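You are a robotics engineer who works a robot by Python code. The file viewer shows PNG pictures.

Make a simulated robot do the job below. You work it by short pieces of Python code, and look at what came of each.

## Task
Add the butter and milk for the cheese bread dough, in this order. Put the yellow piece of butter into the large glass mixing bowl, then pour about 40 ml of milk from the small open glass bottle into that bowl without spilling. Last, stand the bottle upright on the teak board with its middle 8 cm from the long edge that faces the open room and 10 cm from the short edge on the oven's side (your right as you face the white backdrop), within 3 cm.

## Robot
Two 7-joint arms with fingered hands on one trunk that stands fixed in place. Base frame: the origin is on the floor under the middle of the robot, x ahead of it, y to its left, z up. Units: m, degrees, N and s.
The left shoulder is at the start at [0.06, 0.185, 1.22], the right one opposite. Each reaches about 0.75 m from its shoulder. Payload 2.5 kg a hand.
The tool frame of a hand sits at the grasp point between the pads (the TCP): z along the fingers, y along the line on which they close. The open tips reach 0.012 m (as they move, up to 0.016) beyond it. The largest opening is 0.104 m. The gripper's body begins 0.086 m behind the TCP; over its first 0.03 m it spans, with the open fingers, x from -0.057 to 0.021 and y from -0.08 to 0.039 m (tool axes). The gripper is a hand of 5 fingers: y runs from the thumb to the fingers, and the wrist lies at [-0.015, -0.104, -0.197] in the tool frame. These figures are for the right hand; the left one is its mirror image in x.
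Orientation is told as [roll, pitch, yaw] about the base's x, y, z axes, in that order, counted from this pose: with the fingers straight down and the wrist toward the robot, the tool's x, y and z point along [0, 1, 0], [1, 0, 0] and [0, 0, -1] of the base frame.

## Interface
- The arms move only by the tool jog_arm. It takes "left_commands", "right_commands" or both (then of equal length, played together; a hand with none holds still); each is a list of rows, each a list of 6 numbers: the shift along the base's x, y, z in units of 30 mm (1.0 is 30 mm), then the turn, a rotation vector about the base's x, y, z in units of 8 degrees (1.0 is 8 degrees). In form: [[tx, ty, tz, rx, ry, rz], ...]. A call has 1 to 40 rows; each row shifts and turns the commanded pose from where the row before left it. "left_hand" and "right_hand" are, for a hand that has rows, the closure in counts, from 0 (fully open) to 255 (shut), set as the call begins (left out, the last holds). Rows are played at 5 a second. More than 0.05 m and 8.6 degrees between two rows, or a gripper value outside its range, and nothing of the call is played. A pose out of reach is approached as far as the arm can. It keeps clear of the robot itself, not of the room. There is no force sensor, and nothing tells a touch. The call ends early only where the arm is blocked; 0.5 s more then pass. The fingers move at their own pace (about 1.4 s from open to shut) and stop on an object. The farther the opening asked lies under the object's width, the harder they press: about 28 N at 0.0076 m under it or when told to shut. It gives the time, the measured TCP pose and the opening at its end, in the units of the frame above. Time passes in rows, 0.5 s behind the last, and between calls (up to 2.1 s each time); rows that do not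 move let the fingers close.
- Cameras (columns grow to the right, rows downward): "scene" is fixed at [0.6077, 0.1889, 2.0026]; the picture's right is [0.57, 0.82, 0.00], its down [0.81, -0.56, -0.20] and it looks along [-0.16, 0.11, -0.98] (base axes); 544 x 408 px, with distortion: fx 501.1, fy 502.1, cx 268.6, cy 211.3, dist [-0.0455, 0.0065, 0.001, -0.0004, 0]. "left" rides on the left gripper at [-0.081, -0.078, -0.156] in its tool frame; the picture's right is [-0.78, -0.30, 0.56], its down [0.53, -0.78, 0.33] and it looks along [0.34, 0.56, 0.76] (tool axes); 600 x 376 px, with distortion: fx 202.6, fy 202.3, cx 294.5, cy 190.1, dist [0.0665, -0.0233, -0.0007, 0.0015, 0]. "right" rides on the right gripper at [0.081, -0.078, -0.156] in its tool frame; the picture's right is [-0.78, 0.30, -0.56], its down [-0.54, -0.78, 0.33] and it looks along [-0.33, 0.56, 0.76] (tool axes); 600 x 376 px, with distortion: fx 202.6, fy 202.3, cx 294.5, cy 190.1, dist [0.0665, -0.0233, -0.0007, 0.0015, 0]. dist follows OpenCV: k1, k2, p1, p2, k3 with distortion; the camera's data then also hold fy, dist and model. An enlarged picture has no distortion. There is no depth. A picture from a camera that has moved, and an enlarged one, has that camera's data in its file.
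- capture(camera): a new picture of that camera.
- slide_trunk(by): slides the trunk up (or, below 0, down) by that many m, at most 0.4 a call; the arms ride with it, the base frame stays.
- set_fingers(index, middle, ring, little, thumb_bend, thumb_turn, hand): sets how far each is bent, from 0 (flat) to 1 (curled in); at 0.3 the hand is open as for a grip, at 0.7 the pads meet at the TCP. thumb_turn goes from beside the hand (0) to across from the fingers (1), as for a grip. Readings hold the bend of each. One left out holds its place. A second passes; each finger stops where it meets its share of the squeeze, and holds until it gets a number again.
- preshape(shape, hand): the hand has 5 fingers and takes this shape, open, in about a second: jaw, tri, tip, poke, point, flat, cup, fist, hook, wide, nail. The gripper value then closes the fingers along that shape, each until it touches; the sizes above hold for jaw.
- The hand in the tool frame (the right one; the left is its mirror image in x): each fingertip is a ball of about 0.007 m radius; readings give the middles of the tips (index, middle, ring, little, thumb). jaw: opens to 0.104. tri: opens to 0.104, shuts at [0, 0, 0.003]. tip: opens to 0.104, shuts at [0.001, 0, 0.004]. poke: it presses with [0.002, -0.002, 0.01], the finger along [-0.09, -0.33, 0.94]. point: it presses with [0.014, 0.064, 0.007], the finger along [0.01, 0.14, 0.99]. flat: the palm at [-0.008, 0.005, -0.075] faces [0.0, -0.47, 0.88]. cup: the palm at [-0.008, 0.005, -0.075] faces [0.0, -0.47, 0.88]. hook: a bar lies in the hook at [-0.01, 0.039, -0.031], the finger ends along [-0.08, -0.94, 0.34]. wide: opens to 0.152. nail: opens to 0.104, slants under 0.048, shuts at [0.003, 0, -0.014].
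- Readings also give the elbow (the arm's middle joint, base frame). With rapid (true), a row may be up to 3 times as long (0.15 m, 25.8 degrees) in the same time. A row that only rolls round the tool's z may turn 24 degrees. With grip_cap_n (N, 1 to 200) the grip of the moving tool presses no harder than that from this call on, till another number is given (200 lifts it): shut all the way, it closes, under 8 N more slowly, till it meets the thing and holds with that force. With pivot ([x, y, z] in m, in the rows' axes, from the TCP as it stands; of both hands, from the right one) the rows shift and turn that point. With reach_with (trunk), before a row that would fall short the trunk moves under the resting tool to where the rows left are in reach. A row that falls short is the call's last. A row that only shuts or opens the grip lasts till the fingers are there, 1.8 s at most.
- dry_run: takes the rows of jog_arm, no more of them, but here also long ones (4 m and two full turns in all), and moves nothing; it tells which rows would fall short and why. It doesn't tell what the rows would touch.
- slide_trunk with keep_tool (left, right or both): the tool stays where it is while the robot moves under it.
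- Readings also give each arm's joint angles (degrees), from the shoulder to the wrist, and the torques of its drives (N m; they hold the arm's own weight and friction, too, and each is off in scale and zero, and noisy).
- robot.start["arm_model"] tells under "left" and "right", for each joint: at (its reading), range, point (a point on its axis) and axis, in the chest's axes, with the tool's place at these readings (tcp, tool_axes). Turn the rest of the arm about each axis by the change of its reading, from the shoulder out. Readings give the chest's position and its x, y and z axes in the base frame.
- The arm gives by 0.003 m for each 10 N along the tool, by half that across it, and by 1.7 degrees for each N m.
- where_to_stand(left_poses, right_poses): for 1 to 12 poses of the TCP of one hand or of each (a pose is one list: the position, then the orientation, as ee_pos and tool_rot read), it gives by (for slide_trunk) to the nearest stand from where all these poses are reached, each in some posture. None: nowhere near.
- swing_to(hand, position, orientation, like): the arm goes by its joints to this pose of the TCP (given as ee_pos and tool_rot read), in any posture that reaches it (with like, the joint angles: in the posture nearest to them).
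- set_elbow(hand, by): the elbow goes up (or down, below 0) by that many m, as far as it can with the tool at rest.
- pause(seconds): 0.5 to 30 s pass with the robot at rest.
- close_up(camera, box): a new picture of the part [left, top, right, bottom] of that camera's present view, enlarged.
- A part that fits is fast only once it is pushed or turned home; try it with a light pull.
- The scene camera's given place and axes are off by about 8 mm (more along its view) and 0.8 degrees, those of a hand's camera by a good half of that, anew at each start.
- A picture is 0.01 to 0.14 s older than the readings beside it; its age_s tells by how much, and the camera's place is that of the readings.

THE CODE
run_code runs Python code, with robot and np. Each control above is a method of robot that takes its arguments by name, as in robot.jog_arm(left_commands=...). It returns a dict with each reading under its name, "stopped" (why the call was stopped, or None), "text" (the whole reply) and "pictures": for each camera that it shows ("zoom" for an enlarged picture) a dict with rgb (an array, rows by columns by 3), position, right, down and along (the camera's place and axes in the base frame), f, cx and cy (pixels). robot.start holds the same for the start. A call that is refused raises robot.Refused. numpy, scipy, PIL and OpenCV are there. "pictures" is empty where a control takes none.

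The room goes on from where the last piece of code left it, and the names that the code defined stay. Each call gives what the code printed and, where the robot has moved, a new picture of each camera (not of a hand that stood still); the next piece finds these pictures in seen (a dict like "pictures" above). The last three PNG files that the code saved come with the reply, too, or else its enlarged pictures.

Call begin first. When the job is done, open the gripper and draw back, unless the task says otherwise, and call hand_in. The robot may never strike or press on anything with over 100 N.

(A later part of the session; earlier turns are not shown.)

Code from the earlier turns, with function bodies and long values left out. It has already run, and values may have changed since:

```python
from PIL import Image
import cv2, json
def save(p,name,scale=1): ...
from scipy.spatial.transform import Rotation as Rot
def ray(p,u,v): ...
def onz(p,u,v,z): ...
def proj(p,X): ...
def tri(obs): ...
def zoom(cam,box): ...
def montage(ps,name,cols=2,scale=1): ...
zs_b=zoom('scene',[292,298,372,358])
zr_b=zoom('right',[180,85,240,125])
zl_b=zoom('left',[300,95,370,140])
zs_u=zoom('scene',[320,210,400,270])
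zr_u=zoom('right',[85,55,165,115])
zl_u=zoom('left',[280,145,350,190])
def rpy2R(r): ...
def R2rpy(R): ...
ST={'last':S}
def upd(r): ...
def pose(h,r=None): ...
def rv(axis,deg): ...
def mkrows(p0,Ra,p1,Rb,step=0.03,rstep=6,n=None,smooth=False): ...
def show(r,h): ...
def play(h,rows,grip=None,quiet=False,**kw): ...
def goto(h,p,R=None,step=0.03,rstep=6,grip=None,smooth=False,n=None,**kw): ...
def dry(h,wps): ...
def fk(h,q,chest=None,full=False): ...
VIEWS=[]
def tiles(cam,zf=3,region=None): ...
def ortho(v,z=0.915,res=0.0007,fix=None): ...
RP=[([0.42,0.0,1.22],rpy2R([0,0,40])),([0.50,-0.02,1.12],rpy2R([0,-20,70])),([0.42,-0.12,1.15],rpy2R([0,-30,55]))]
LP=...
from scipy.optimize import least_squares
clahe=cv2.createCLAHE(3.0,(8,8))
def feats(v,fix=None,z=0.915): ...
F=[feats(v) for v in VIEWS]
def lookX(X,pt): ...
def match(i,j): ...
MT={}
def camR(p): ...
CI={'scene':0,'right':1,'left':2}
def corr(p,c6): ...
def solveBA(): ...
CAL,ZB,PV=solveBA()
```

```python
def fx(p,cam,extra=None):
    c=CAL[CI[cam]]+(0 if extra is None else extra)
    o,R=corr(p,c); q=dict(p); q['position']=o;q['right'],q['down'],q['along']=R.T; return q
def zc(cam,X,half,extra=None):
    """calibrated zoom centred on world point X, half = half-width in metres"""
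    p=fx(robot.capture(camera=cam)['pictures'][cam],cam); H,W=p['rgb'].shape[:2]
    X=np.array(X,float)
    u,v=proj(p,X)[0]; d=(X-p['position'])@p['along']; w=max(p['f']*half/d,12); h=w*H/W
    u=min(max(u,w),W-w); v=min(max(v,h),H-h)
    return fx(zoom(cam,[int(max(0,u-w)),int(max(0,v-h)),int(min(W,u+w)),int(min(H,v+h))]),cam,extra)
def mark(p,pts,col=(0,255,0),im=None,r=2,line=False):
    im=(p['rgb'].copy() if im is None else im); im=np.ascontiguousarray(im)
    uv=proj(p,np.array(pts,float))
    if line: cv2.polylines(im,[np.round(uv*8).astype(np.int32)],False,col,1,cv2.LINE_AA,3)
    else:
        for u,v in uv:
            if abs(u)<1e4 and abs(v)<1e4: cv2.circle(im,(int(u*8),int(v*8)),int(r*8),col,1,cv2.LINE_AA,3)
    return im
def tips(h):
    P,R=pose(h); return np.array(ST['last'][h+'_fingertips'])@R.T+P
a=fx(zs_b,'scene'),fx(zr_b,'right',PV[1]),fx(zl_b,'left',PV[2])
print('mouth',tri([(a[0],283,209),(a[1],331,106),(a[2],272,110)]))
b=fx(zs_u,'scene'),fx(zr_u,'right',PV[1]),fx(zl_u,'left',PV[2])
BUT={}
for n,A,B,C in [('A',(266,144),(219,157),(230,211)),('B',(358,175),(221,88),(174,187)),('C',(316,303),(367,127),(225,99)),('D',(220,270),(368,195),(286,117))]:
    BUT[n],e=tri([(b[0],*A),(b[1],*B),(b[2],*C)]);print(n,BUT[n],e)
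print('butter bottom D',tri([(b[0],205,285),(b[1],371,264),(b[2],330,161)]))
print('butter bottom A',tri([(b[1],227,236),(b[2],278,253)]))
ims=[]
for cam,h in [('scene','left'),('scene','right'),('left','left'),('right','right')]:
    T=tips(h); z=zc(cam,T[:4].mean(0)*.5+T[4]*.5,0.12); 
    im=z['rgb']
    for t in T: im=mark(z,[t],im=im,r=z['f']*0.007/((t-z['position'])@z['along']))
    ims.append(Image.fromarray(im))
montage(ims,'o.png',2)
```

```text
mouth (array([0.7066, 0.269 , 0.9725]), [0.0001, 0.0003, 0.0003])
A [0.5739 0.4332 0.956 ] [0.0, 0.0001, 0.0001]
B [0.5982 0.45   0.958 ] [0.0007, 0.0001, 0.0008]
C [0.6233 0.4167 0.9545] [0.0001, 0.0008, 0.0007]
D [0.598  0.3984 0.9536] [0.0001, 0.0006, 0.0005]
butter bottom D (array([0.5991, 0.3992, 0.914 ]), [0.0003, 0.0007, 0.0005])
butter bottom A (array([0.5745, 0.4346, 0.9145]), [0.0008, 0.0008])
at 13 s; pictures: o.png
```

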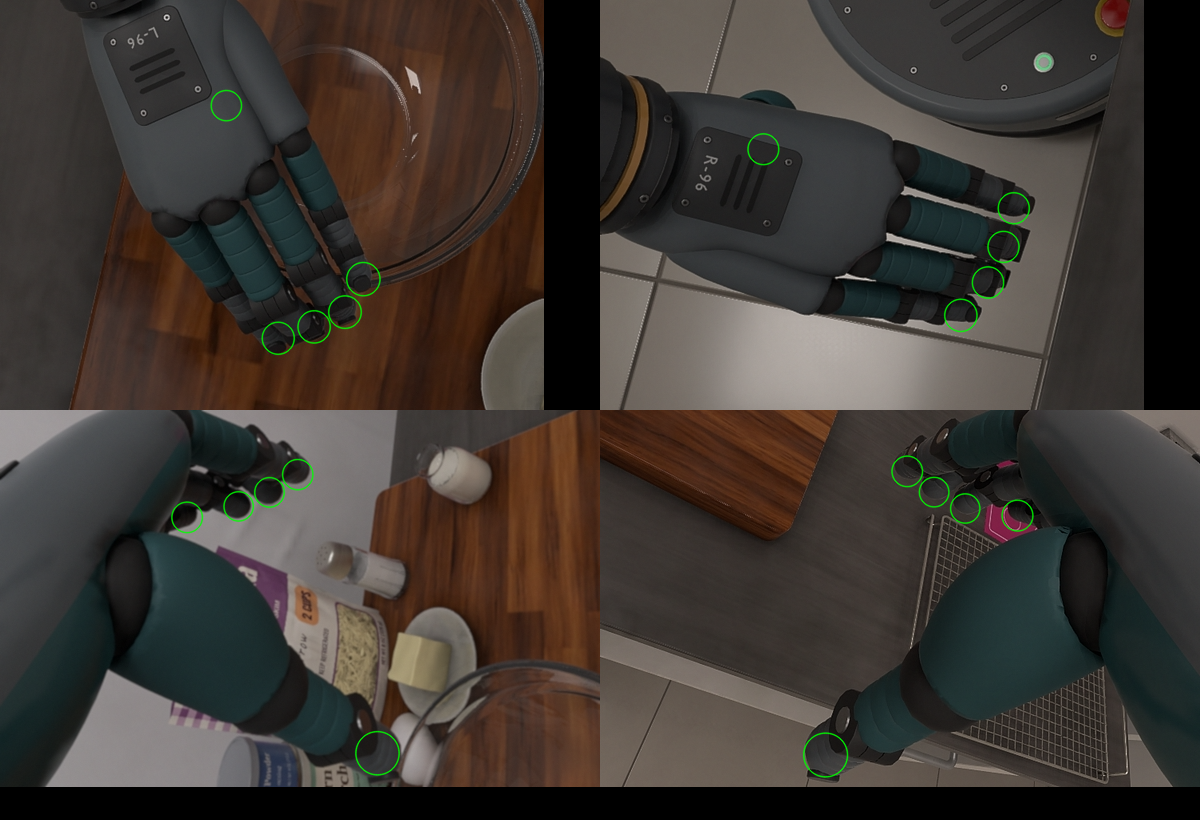

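```python
def virt(tl,X,half,size=(600,450),up=(0,0,1)):
    o=tl[0]['position']; a=np.array(X)-o; d=np.linalg.norm(a); a/=d
    r=np.cross(a,up); r/=np.linalg.norm(r); dn=np.cross(a,r)
    W,H=size; f=W/2*d/half
    uu,vv=np.meshgrid(np.arange(W),np.arange(H))
    D=a+((uu-(W-1)/2)/f)[...,None]*r+((vv-(H-1)/2)/f)[...,None]*dn
    out=np.zeros((H,W,3),np.uint8)
    for t in tl:
        zz=D@t['along'];zz=np.where(zz>0.01,zz,1e-6)
        u=(t['f']*(D@t['right'])/zz+t['cx']).astype(np.float32);w=(t['f']*(D@t['down'])/zz+t['cy']).astype(np.float32)
        h_,w_=t['rgb'].shape[:2];m=(u>=-1)&(u<=w_)&(w>=-1)&(w<=h_)
        im=cv2.remap(t['rgb'],np.where(m,u,0),np.where(m,w,0),cv2.INTER_CUBIC,borderMode=cv2.BORDER_REPLICATE);out[m]=im[m]
    return {'rgb':out,'position':o,'right':r,'down':dn,'along':a,'f':f,'cx':(W-1)/2,'cy':(H-1)/2}
def vv(i,X,half,**k):
    v=VIEWS[i]; return virt([fx(t,v['cam'],PV[i]) for t in v['tiles']],X,half,**k)
def circ(c,r,n=90): 
    t=np.linspace(0,2*np.pi,n); return np.array(c)+r*np.stack([np.cos(t),np.sin(t),0*t],1)
def bright(im,g=0.7): return (255*(im/255.)**g).astype(np.uint8)
BV=[vv(i,[0.395,0.405,0.96],0.15) for i in (0,3,4,6)]
montage([Image.fromarray(bright(p['rgb'])) for p in BV],'o.png',2)
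```

```text
at 13 s; pictures: o.png
```

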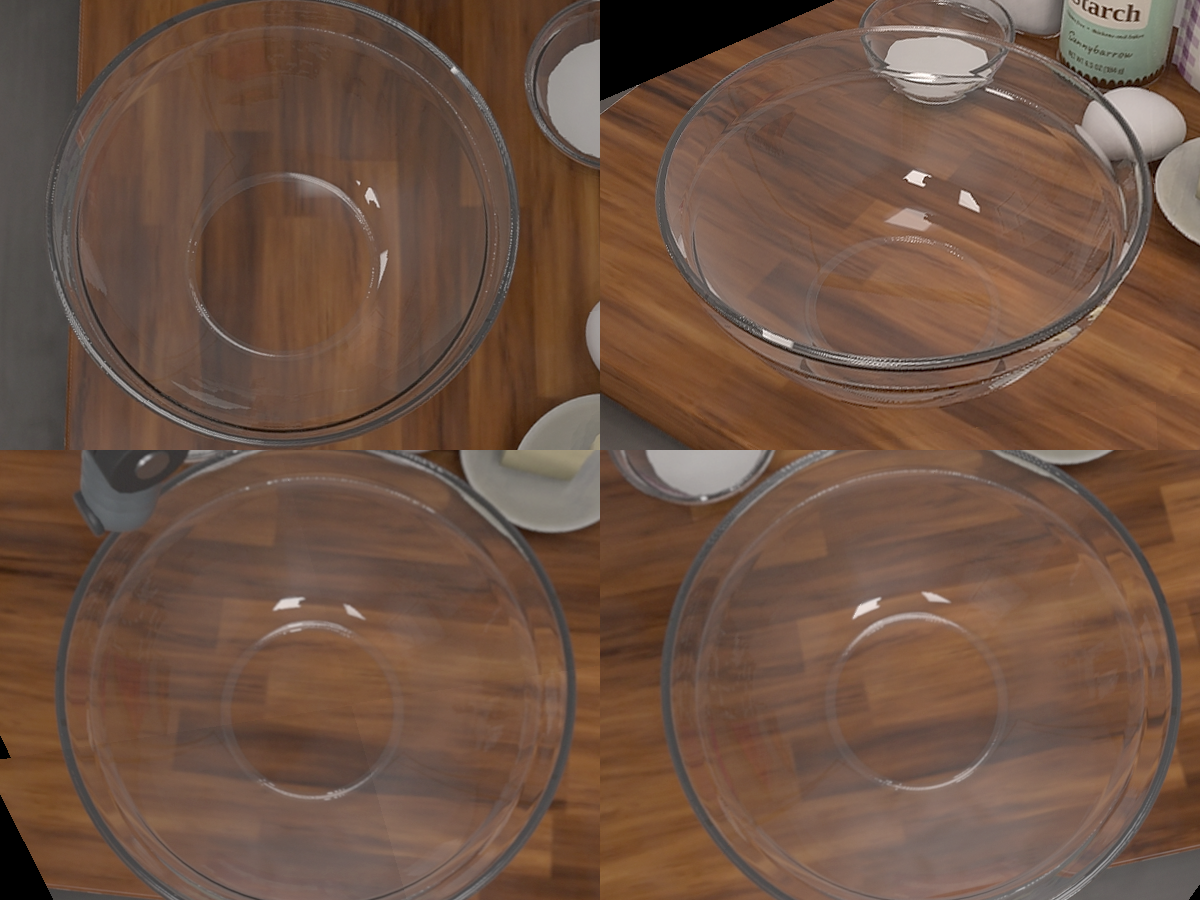

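```python
def fitcirc(obs,x0):
    def res(x): return [np.linalg.norm(onz(p,u,v,x[2])[:2]-x[:2])-x[3] for p,u,v in obs]
    s=least_squares(res,x0); return s.x,np.abs(s.fun).max()
rim=[(BV[0],47,212),(BV[0],519,220),(BV[0],290,447),(BV[0],102,368),(BV[0],458,66),(BV[1],56,195),(BV[1],552,200),(BV[1],310,369),(BV[1],290,28),(BV[2],56,235),(BV[2],576,230),(BV[3],62,225),(BV[3],581,245)]
BOWL,e=fitcirc(rim,[0.4,0.4,1,0.11]);print(BOWL,e)
foot=[(BV[0],188,262),(BV[0],380,262),(BV[0],285,173),(BV[0],280,357),(BV[1],310,238),(BV[1],207,312),(BV[1],398,312),(BV[2],312,172),(BV[2],312,349),(BV[2],222,260),(BV[2],402,260),(BV[3],315,163),(BV[3],315,340)]
print(fitcirc(foot,[0.4,0.4,0.91,0.05]))
pl=[(b[0],101,240),(b[0],415,245),(b[0],255,84),(b[0],262,396),(b[1],131,180),(b[1],467,247),(b[1],350,326),(b[2],395,165),(b[2],320,68),(b[2],170,215)]
PLATE,e=fitcirc(pl,[0.6,0.43,0.92,0.05]);print(PLATE,e)
r=upd(robot.preshape(shape='tri',hand='left'));print(r['left_fingertips'],r['left_bend'],r['left_grip_width'])
for g in (100,130):
    r=play('left',[[0]*6]*4,grip=g);print(r['left_fingertips'],r['left_bend'],r['left_grip_width'])
```

```text
[0.3947 0.3936 1.0058 0.1138] 0.0010006461861291893
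(array([0.3943, 0.394 , 0.9104, 0.05  ]), np.float64(0.0007883847299584162))
[0.5964 0.4199 0.9248 0.0507] 0.0004402638172168044
[[-0.0082, 0.0572, 0.0032], [0.0095, 0.0593, 0.0027], [0.0248, -0.0071, -0.0527], [0.0359, -0.0095, -0.0567], [0.0005, -0.0592, 0.002]] [0.31, 0.3, 0.94, 0.93, 0.3, 0.97] 0.102
t 15.6 stopped None left [0.4585, 0.2967, 1.1642] [19.8, -14.6, -20.0] w 0.0629 q [1.1, 114.4, 10.1, 124.5, 74.0, -43.8, 31.2] elb [0.0786, 0.4279, 1.339] chest [0.0035, 0.0017, 1.2208]
[[-0.0091, 0.0385, 0.0034], [0.008, 0.0398, 0.0041], [0.0252, -0.0066, -0.0546], [0.0365, -0.0083, -0.0611], [-0.0002, -0.0403, 0.0041]] [0.45, 0.46, 0.95, 0.96, 0.46, 0.99] 0.0629
t 17.0 stopped None left [0.4585, 0.2967, 1.1642] [19.8, -14.6, -20.0] w 0.0505 q [1.1, 114.4, 10.1, 124.5, 74.0, -43.8, 31.2] elb [0.0786, 0.4279, 1.339] chest [0.0035, 0.0017, 1.2208]
[[-0.0094, 0.0318, 0.0042], [0.008, 0.0323, 0.004], [0.0252, -0.0066, -0.0546], [0.036, -0.008, -0.0613], [-0.0006, -0.0334, 0.0032]] [0.5, 0.51, 0.95, 0.96, 0.5, 1.0] 0.0505
at 17 s; pictures: scene, left
```

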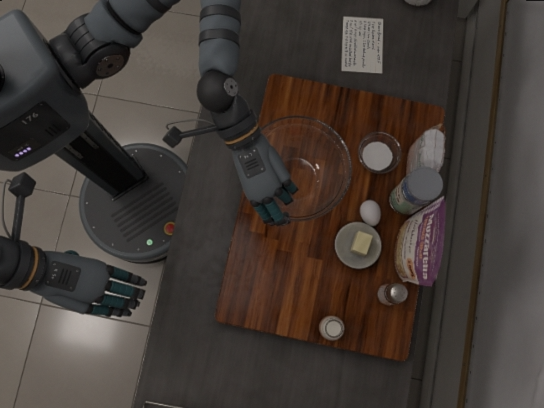

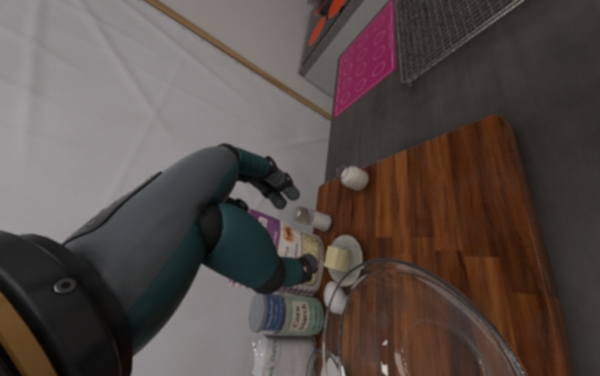

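```python
BC=np.array([0.5985,0.4246,0.935])
def cloud(a,b):
    s=cv2.SIFT_create(contrastThreshold=0.02)
    ka,da=s.detectAndCompute(cv2.cvtColor(a['rgb'],cv2.COLOR_RGB2GRAY),None);kb,db=s.detectAndCompute(cv2.cvtColor(b['rgb'],cv2.COLOR_RGB2GRAY),None)
    out=[]
    for m,n in cv2.BFMatcher().knnMatch(da,db,k=2):
        if m.distance<0.75*n.distance:
            X,e=tri([(a,*ka[m.queryIdx].pt),(b,*kb[m.trainIdx].pt)])
            if max(e)<0.0008: out.append(X)
    return np.array(out).reshape(-1,3)
vs=[vv(i,[0.66,0.49,1.0],0.18,size=(900,700)) for i in (1,3,6,0)]
C=np.vstack([cloud(vs[0],vs[1]),cloud(vs[1],vs[2]),cloud(vs[0],vs[2]),cloud(vs[0],vs[3]),cloud(vs[2],vs[3])])
C=C[C[:,2]>0.92]
ey=np.array([np.cos(np.radians(35)),np.sin(np.radians(35)),0]);ex=np.array([-ey[1],ey[0],0])
L=np.stack([(C-BC)@ex,(C-BC)@ey,C[:,2]],1)
for z in np.arange(0.92,1.14,0.02):
    m=(L[:,2]>z)&(L[:,2]<z+0.02)&(L[:,0]>-0.04)&(L[:,0]<0.07)
    if m.sum(): print(round(z,2),m.sum(),np.sort(L[m,1])[:4],np.median(L[m,1]))
montage(vs[:2],'o.png',2,0.7)
RB=rpy2R([0,0,35.3])
print(dry('left',[([0.57,0.405,1.15],RB),([0.5985,0.4246,1.05],RB),([0.5985,0.4246,0.94],RB),([0.5985,0.4246,1.09],RB),([0.395,0.394,1.09],RB),([0.395,0.394,0.94],RB)]))
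```

```text
0.92 38 [-0.0174  0.0713  0.0714  0.0715] 0.07370513616209243
0.94 47 [-0.0161 -0.014  -0.0129  0.0066] 0.07491095989663485
0.96 52 [0.0673 0.0714 0.0718 0.0724] 0.07654012391890014
0.98 71 [0.0726 0.0732 0.0734 0.0736] 0.07593849436565946
1.0 110 [0.076  0.0763 0.0766 0.0775] 0.08133064634734424
1.02 16 [0.0792 0.08   0.0815 0.0815] 0.08618356688558948
1.04 149 [0.0837 0.0838 0.0838 0.0843] 0.09193369174343466
1.06 93 [0.0865 0.0867 0.088  0.0892] 0.09475287370712279
1.08 21 [0.095  0.0958 0.097  0.0981] 0.10416685323978181
left hand would fall short: row 3 (row 3: joint 1, 2 at its end (1 is at the shoulder); short by 0.045 m and 0.0 degrees; another posture of the arm reaches the last pose; with reach_with the robot looks for a place from which the rows are in reach)
left fingertips at the last pose, as now bent (base frame): [[0.427, 0.406, 0.934], [0.417, 0.42, 0.934], [0.375, 0.411, 0.993], [0.368, 0.42, 1.0], [0.368, 0.376, 0.934]]
at 17 s; pictures: scene, o.png
```

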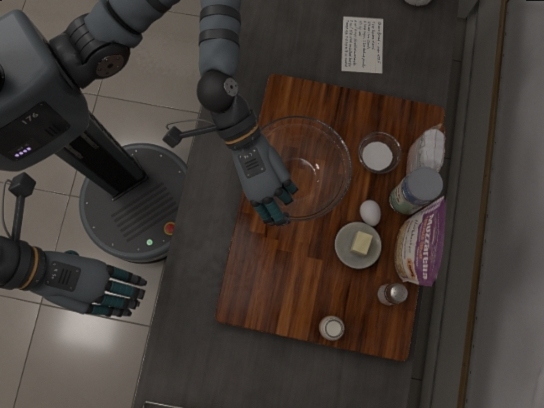

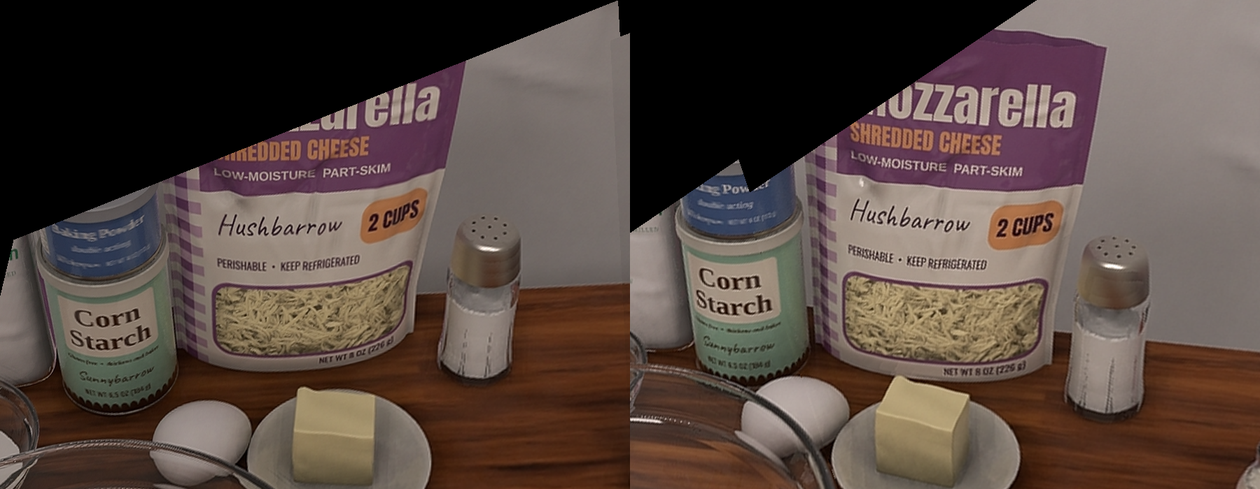

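```python
r=upd(robot.slide_trunk(by=-0.10,keep_tool='both'));show(r,'left');show(r,'right')
print(dry('left',[([0.57,0.405,1.15],RB),([0.5985,0.4246,1.05],RB),([0.5985,0.4246,0.94],RB),([0.5985,0.4246,1.09],RB),([0.395,0.394,1.09],RB),([0.395,0.394,0.94],RB)]))
```

```text
t 19.1 stopped None left [0.4591, 0.2971, 1.1641] [20.2, -14.7, -20.1] w 0.0505 q [3.1, 123.4, 21.4, 111.0, 99.3, -50.6, 14.4] elb [0.0713, 0.4075, 1.2798] chest [0.0026, 0.0011, 1.1201]
t 19.1 stopped None right [0.4169, -0.0037, 1.2216] [0.1, -0.2, 40.0] w 0.1035 q [129.5, 25.3, -78.9, 81.8, -71.6, 86.1, -154.3] elb [0.2498, -0.282, 1.2818] chest [0.0026, 0.0011, 1.1201]
every row is in reach
left fingertips at the last pose, as now bent (base frame): [[0.426, 0.406, 0.935], [0.416, 0.419, 0.935], [0.374, 0.411, 0.994], [0.367, 0.419, 1.001], [0.367, 0.375, 0.936]]
at 19 s; pictures: scene
```

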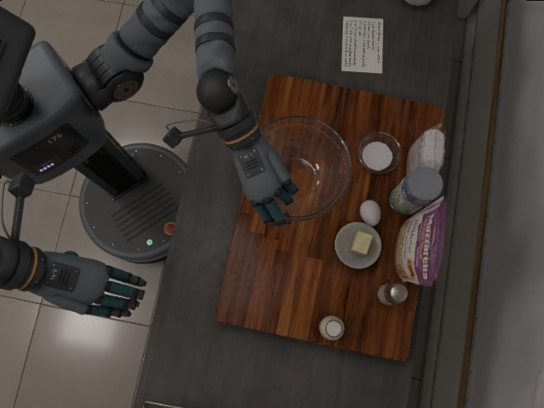

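```python
goto('left',[0.57,0.405,1.13],RB,grip=115,smooth=True)
r=goto('left',[0.5985,0.4246,1.01],RB,smooth=True)
def look(X,half,cams=('right','left','scene'),h='left',extra=None,name='o.png',g=0.75):
    T=tips(h);ims=[];zs=[]
    for cam in cams:
        z=zc(cam,X,half);im=bright(z['rgb'],g);zs.append(z)
        for t in T: im=mark(z,[t],im=im,r=z['f']*0.007/((t-z['position'])@z['along']))
        if extra is not None: im=mark(z,extra,col=(255,0,0),im=im)
        ims.append(Image.fromarray(im))
    montage(ims,name,2);return zs
zs=look([0.5985,0.4246,0.99],0.13,extra=list(BUT.values()))
```

```text
t 22.5 stopped None left [0.569, 0.4042, 1.1302] [-0.2, -0.2, 35.3] w 0.0558 q [-42.1, 141.8, 38.7, 52.4, 105.8, -69.4, 38.2] elb [0.2196, 0.341, 1.2719] chest [0.0049, 0.0021, 1.1211]
t 24.3 stopped None left [0.6, 0.4245, 1.0086] [-0.2, 0.1, 35.5] w 0.0558 q [-56.8, 139.3, 37.2, 52.7, 103.1, -54.2, 43.0] elb [0.2483, 0.3528, 1.2274] chest [0.005, 0.0021, 1.1211]
at 24 s; pictures: scene, left, o.png
```

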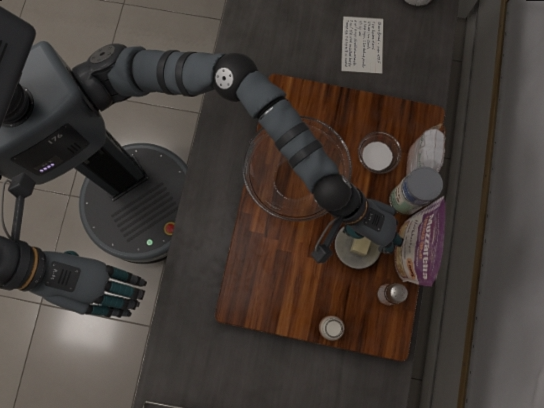

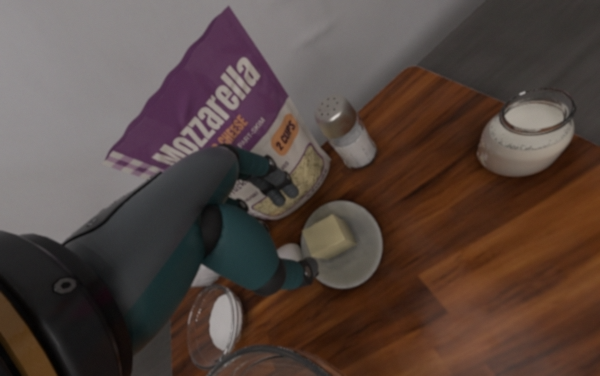

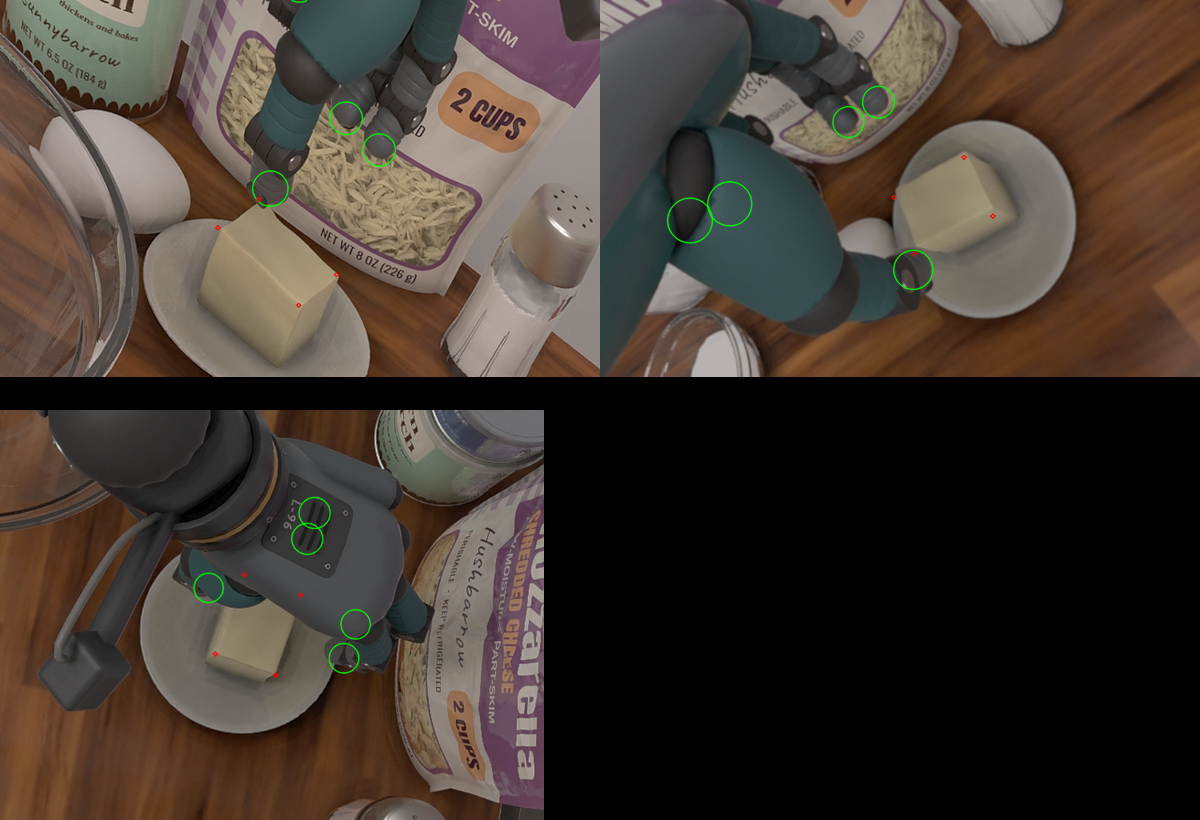

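```python
r=goto('left',[0.5985,0.4246,0.940],RB,step=0.015,smooth=True)
zs=look([0.5985,0.4246,0.95],0.09,extra=list(BUT.values()))
```

```text
t 26.2 stopped None left [0.5994, 0.4246, 0.9403] [0.3, 0.3, 35.5] w 0.0558 q [-63.1, 138.2, 34.6, 56.7, 99.1, -45.6, 50.1] elb [0.2547, 0.352, 1.2022] chest [0.0051, 0.0021, 1.1211]
at 26 s; pictures: scene, left, o.png
```

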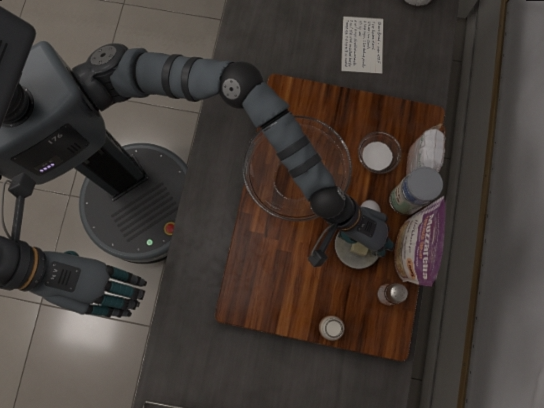

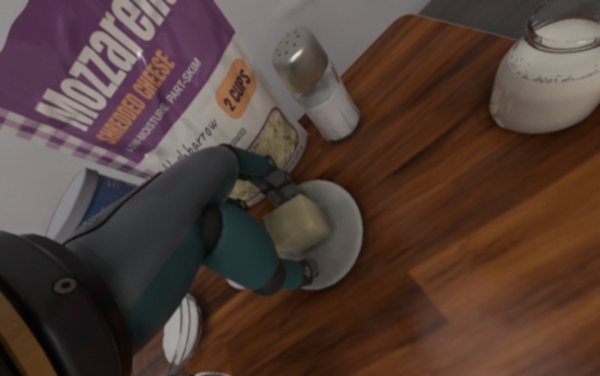

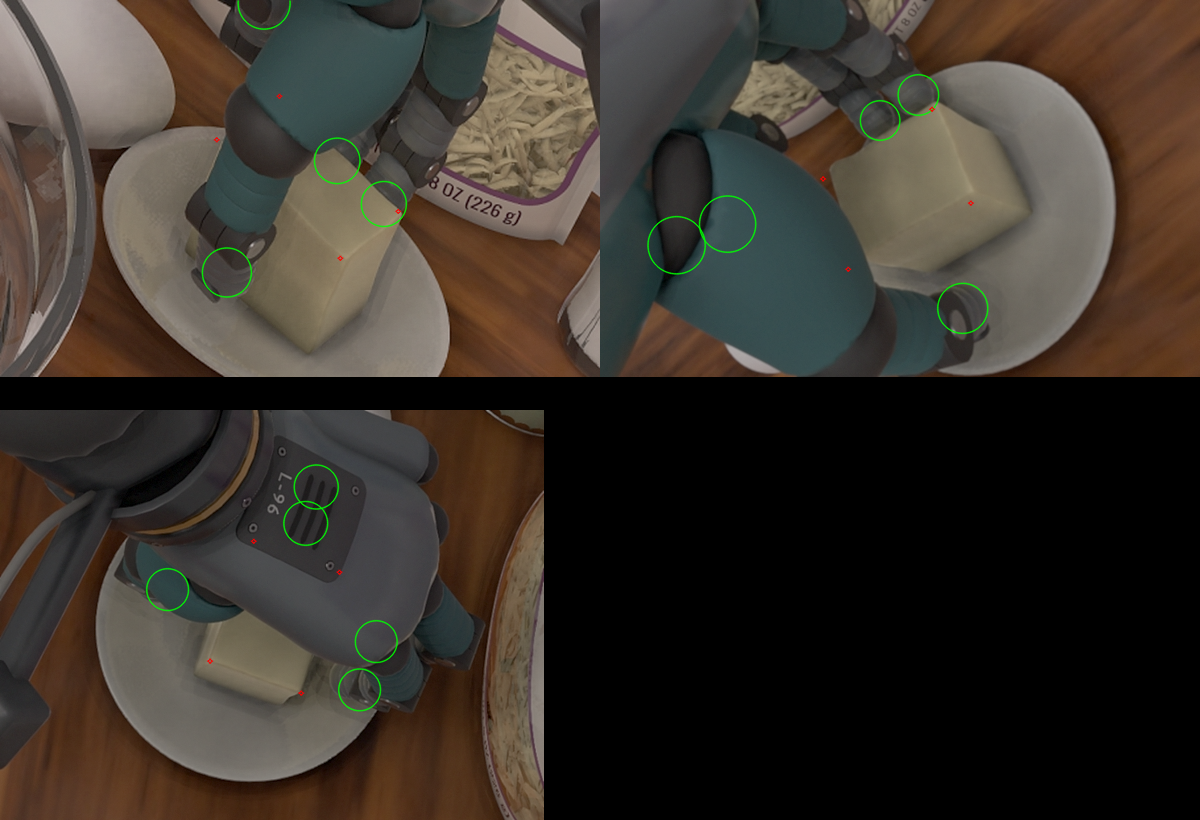

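```python
r=play('left',[[0]*6]*8,grip=255,grip_cap_n=6);print(r['left_fingertips'],r['left_bend'])
r=play('left',[[0]*6]*3);print(r['left_fingertips'],r['left_bend'])
r=play('left',[[0,0,0.1,0,0,0],[0,0,0.2,0,0,0],[0,0,0.3,0,0,0],[0,0,0.3,0,0,0],[0,0,0.1,0,0,0]]);print(r['left_fingertips'])
zs=look([0.5985,0.4246,0.96],0.09)
```

```text
t 29.3 stopped None left [0.5984, 0.4246, 0.9412] [0.2, 0.3, 35.5] w 0.0177 q [-63.1, 138.2, 34.8, 56.5, 99.3, -45.8, 49.8] elb [0.2547, 0.352, 1.2022] chest [0.0048, 0.0019, 1.1211]
[[-0.0105, 0.01, 0.0051], [0.0088, 0.0124, 0.0052], [0.0241, -0.0071, -0.0638], [0.0373, -0.0066, -0.0694], [0.0008, -0.0277, 0.0032]] [0.66, 0.65, 1.0, 1.0, 0.56, 1.0]
t 30.2 stopped None left [0.5984, 0.4246, 0.9412] [0.2, 0.3, 35.5] w 0.0173 q [-63.1, 138.3, 34.8, 56.5, 99.3, -45.8, 49.8] elb [0.2547, 0.352, 1.2022] chest [0.0048, 0.0018, 1.1211]
[[-0.0085, 0.0102, 0.0045], [0.0082, 0.0125, 0.0055], [0.0247, -0.0044, -0.0656], [0.0367, -0.0048, -0.0696], [0.0005, -0.0266, 0.0031]] [0.66, 0.66, 1.0, 1.0, 0.58, 1.0]
t 31.5 stopped None left [0.5975, 0.4244, 0.9705] [0.2, 0.3, 35.4] w 0.0155 q [-59.7, 138.3, 35.7, 56.1, 100.5, -49.5, 47.3] elb [0.249, 0.3564, 1.2134] chest [0.0051, 0.0022, 1.1211]
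[[-0.0093, 0.0092, 0.0043], [0.0082, 0.0125, 0.0055], [0.0247, -0.0044, -0.0656], [0.0367, -0.0048, -0.0696], [0.0005, -0.0266, 0.0031]]
at 32 s; pictures: scene, left, o.png
```

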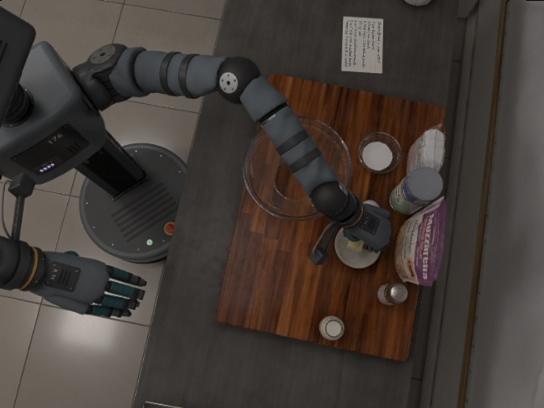

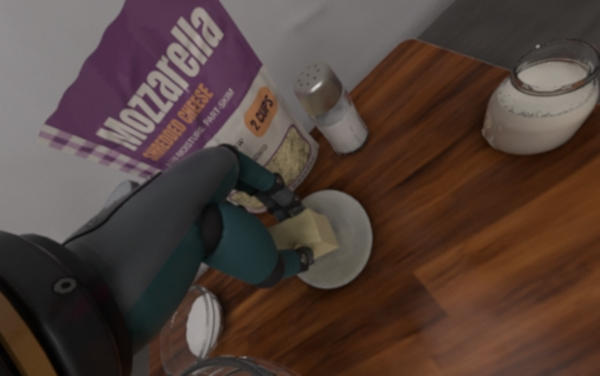

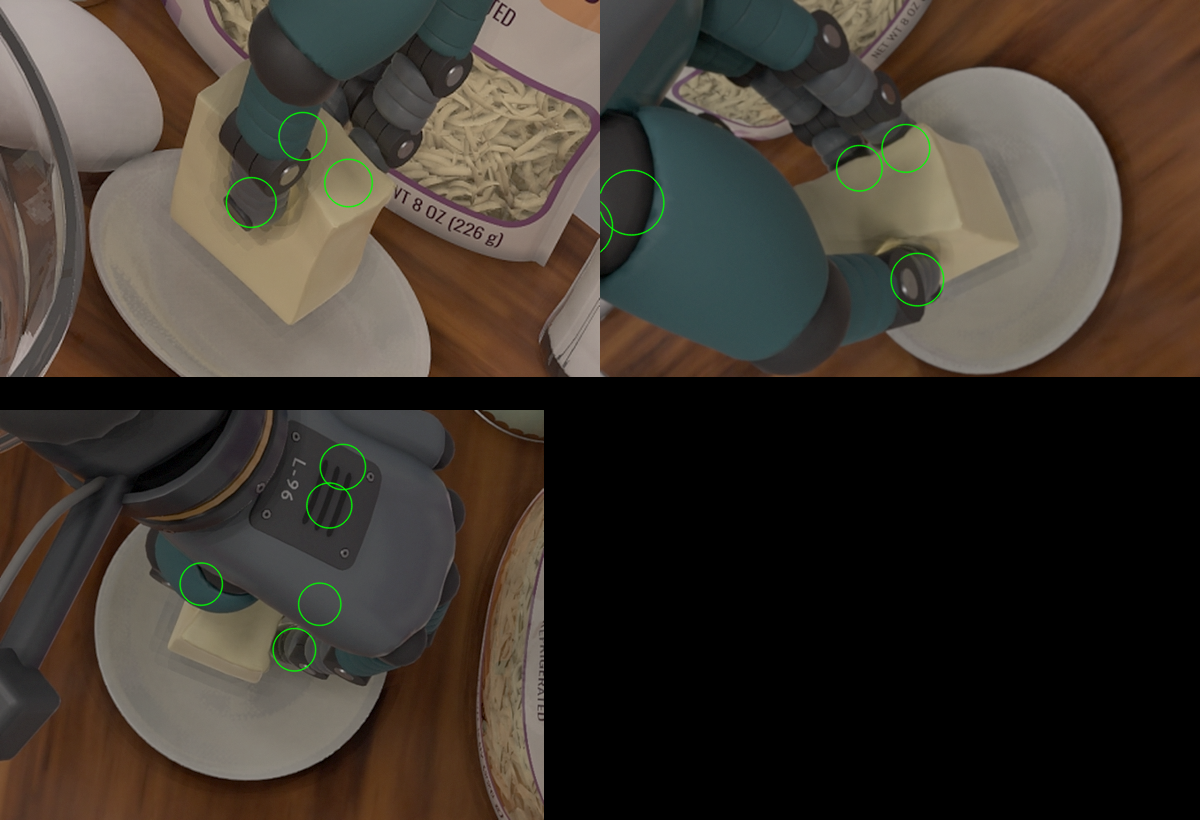

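```python
p0,Ra=pose('left')
pb=np.array([0.3945,0.394,0])+0.007*ey
w=[np.array([0.590,0.419,1.07]),pb+[0,0,1.07],pb+[0,0,0.952]]
rows=mkrows(p0,Ra,w[0],RB,0.035,smooth=True)+mkrows(w[0],RB,w[1],RB,0.04,smooth=True)+mkrows(w[1],RB,w[2],RB,0.03,smooth=True)
print(len(rows))
r=play('left',rows,grip=255,grip_cap_n=3);print(r['left_fingertips'])
zs=look([0.3945,0.394,0.95],0.09,extra=circ([0.3945,0.394,0.914],0.02,12))
```

```text
19
t 35.8 stopped None left [0.3992, 0.3982, 0.9518] [0.4, -0.2, 35.0] w 0.0144 q [1.2, 79.0, 13.0, 121.2, 54.3, -90.0, 59.1] elb [0.0825, 0.4521, 1.0751] chest [0.0029, 0.0019, 1.1209]
[[-0.0093, 0.0092, 0.0043], [0.0079, 0.0114, 0.0039], [0.0253, -0.0056, -0.0618], [0.0374, -0.0066, -0.0667], [0.001, -0.028, 0.0037]]
at 36 s; pictures: scene, left, o.png
```

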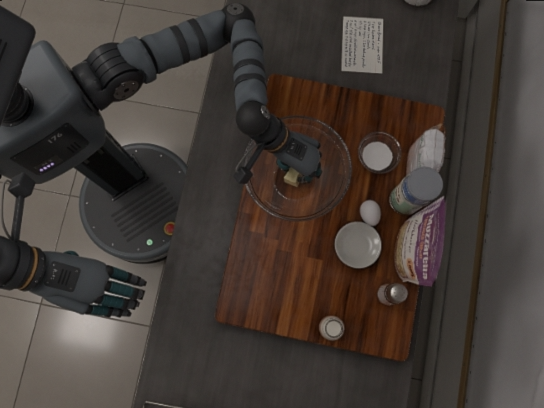

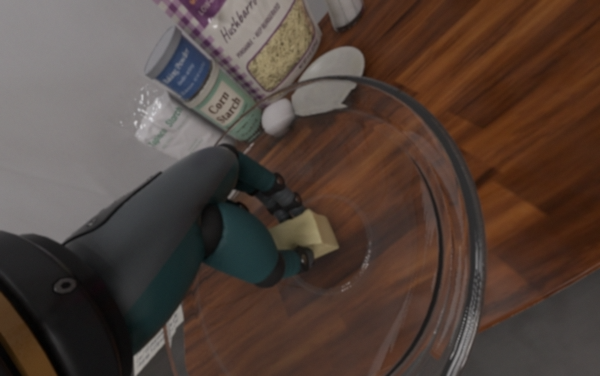

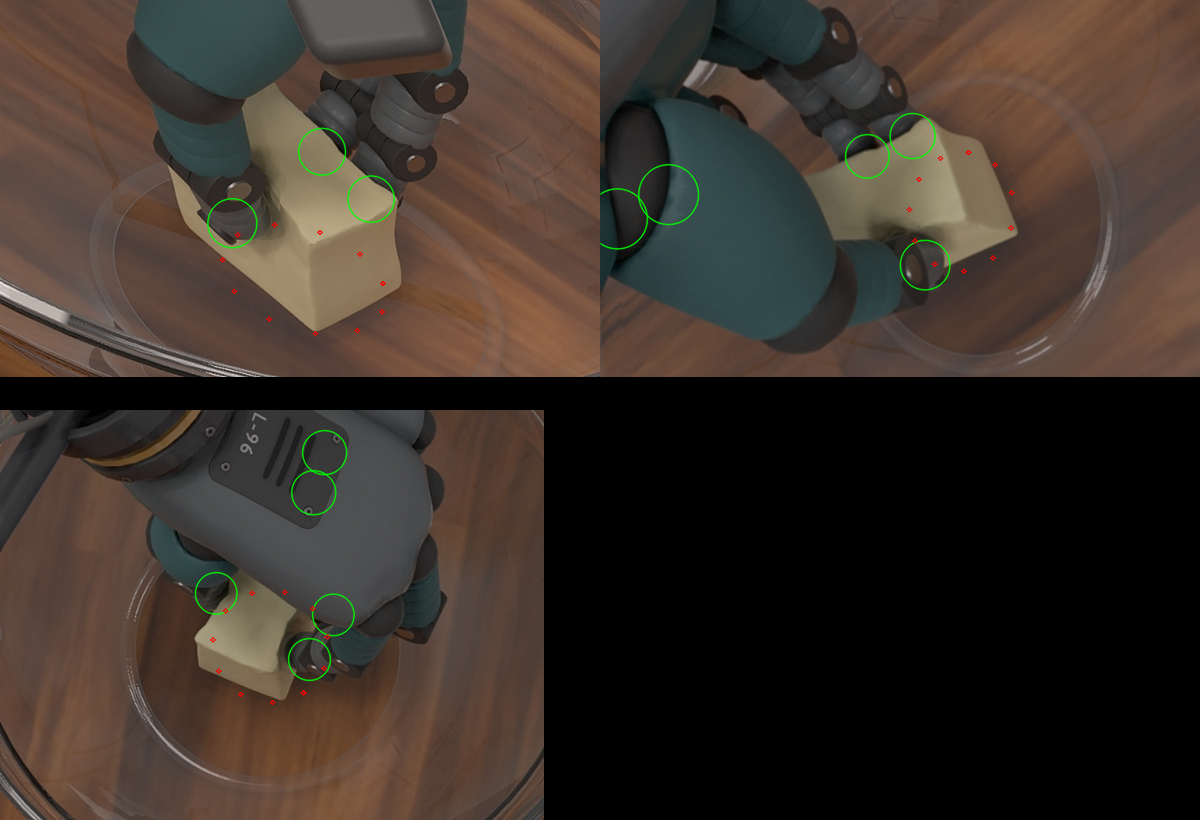

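```python
Xd,e=tri([(zs[0],316,331),(zs[1],417,235),(zs[2],199,258)]);print(Xd,e)
Xc,e=tri([(zs[0],401,285),(zs[1],383,143),(zs[2],285,289)]);print(Xc,e)
dz=float(np.clip(min(Xd[2],Xc[2])-0.9145,0.005,0.012));print(dz)
play('left',[[0,0,-dz/0.03/4,0,0,0]]*4)
r=play('left',[[0]*6]*6,grip=100);print(r['left_fingertips'])
zs=look([0.3945,0.394,0.95],0.09)
```

```text
[0.3896 0.3672 0.9241] [0.0008, 0.0003, 0.0005]
[0.416  0.3843 0.9251] [0.0008, 0.0011, 0.0015]
0.009647303873719149
t 36.9 stopped None left [0.3995, 0.3982, 0.9422] [0.4, -0.2, 35.0] w 0.0144 q [-0.5, 77.6, 13.2, 121.5, 52.3, -89.3, 59.2] elb [0.0772, 0.4505, 1.0647] chest [0.0029, 0.0019, 1.1209]
t 39.1 stopped None left [0.3994, 0.3981, 0.9425] [0.4, -0.2, 35.0] w 0.0631 q [-0.4, 77.6, 13.1, 121.4, 52.4, -89.3, 59.2] elb [0.0806, 0.4485, 1.0663] chest [0.0029, 0.0019, 1.1209]
[[-0.0082, 0.0393, 0.0047], [0.0082, 0.0377, 0.004], [0.0253, -0.0066, -0.055], [0.0373, -0.008, -0.0628], [-0.0002, -0.0388, 0.0028]]
at 39 s; pictures: scene, left, o.png
```

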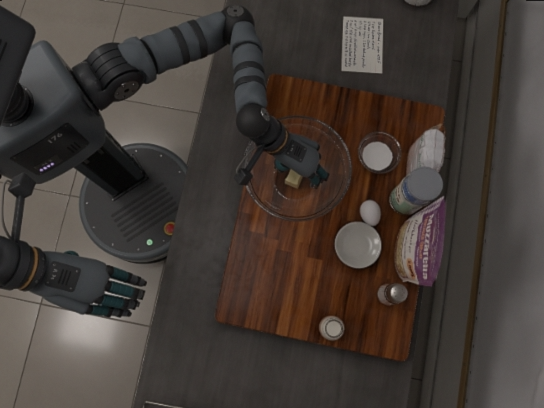

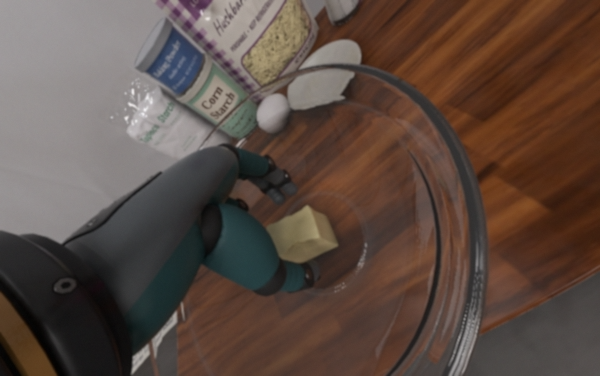

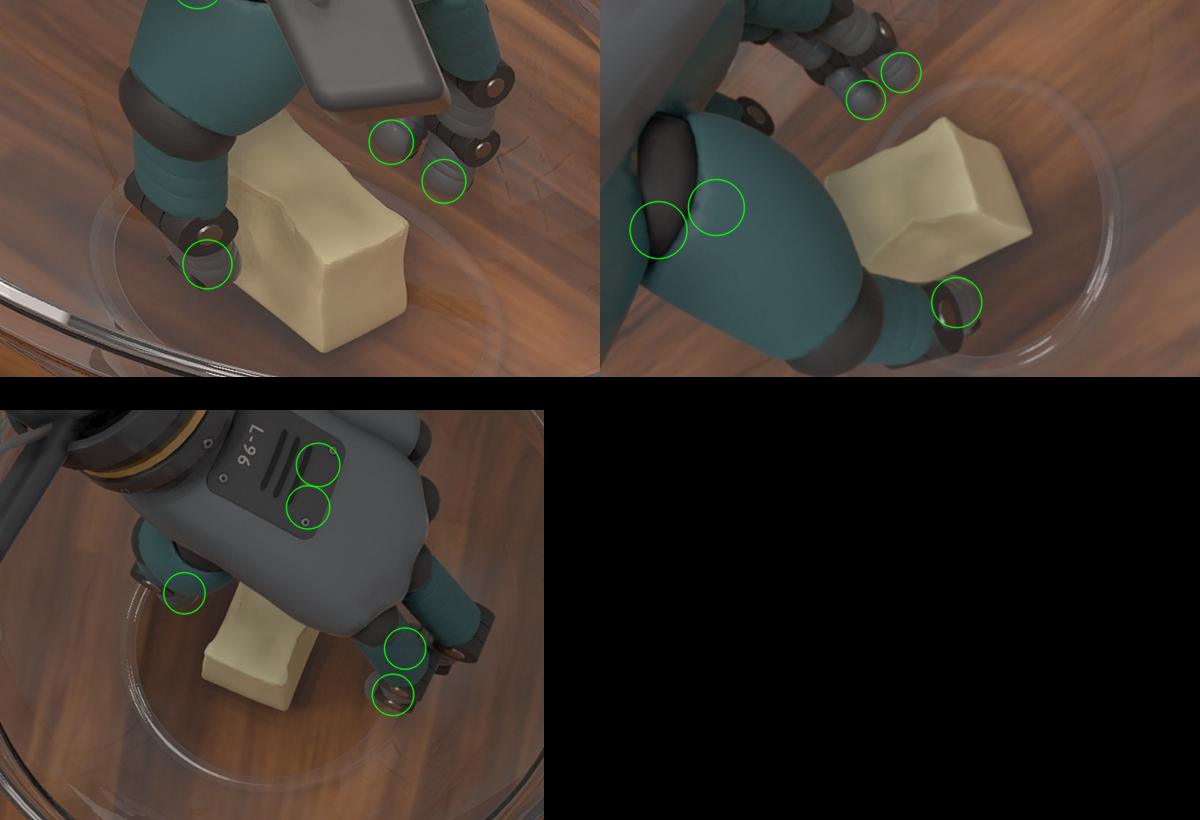

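```python
r=goto('left',pb+[0,0,1.12],RB,smooth=True)
MB=np.array([0.7066,0.269,0.909])
def vz(cam,X,half,size=(600,600),up=(0,0,1),k=1.5):
    z=zc(cam,X,half*k*1.6); return virt([z],X,half,size=size,up=up)
a=[vz(c,MB+[0,0,0.032],0.045) for c in ('right','left','scene')]+[vz('scene',[0.3945,0.394,0.93],0.14,k=1)]
montage([Image.fromarray(bright(p['rgb'])) for p in a],'o.png',2)
```

```text
t 41.4 stopped None left [0.4004, 0.3989, 1.1201] [-0.4, -0.1, 35.4] w 0.0638 q [3.7, 113.5, 21.2, 105.1, 89.3, -84.7, 55.7] elb [0.0683, 0.4285, 1.2389] chest [0.0029, 0.0021, 1.1225]
at 41 s; pictures: scene, left, o.png
```

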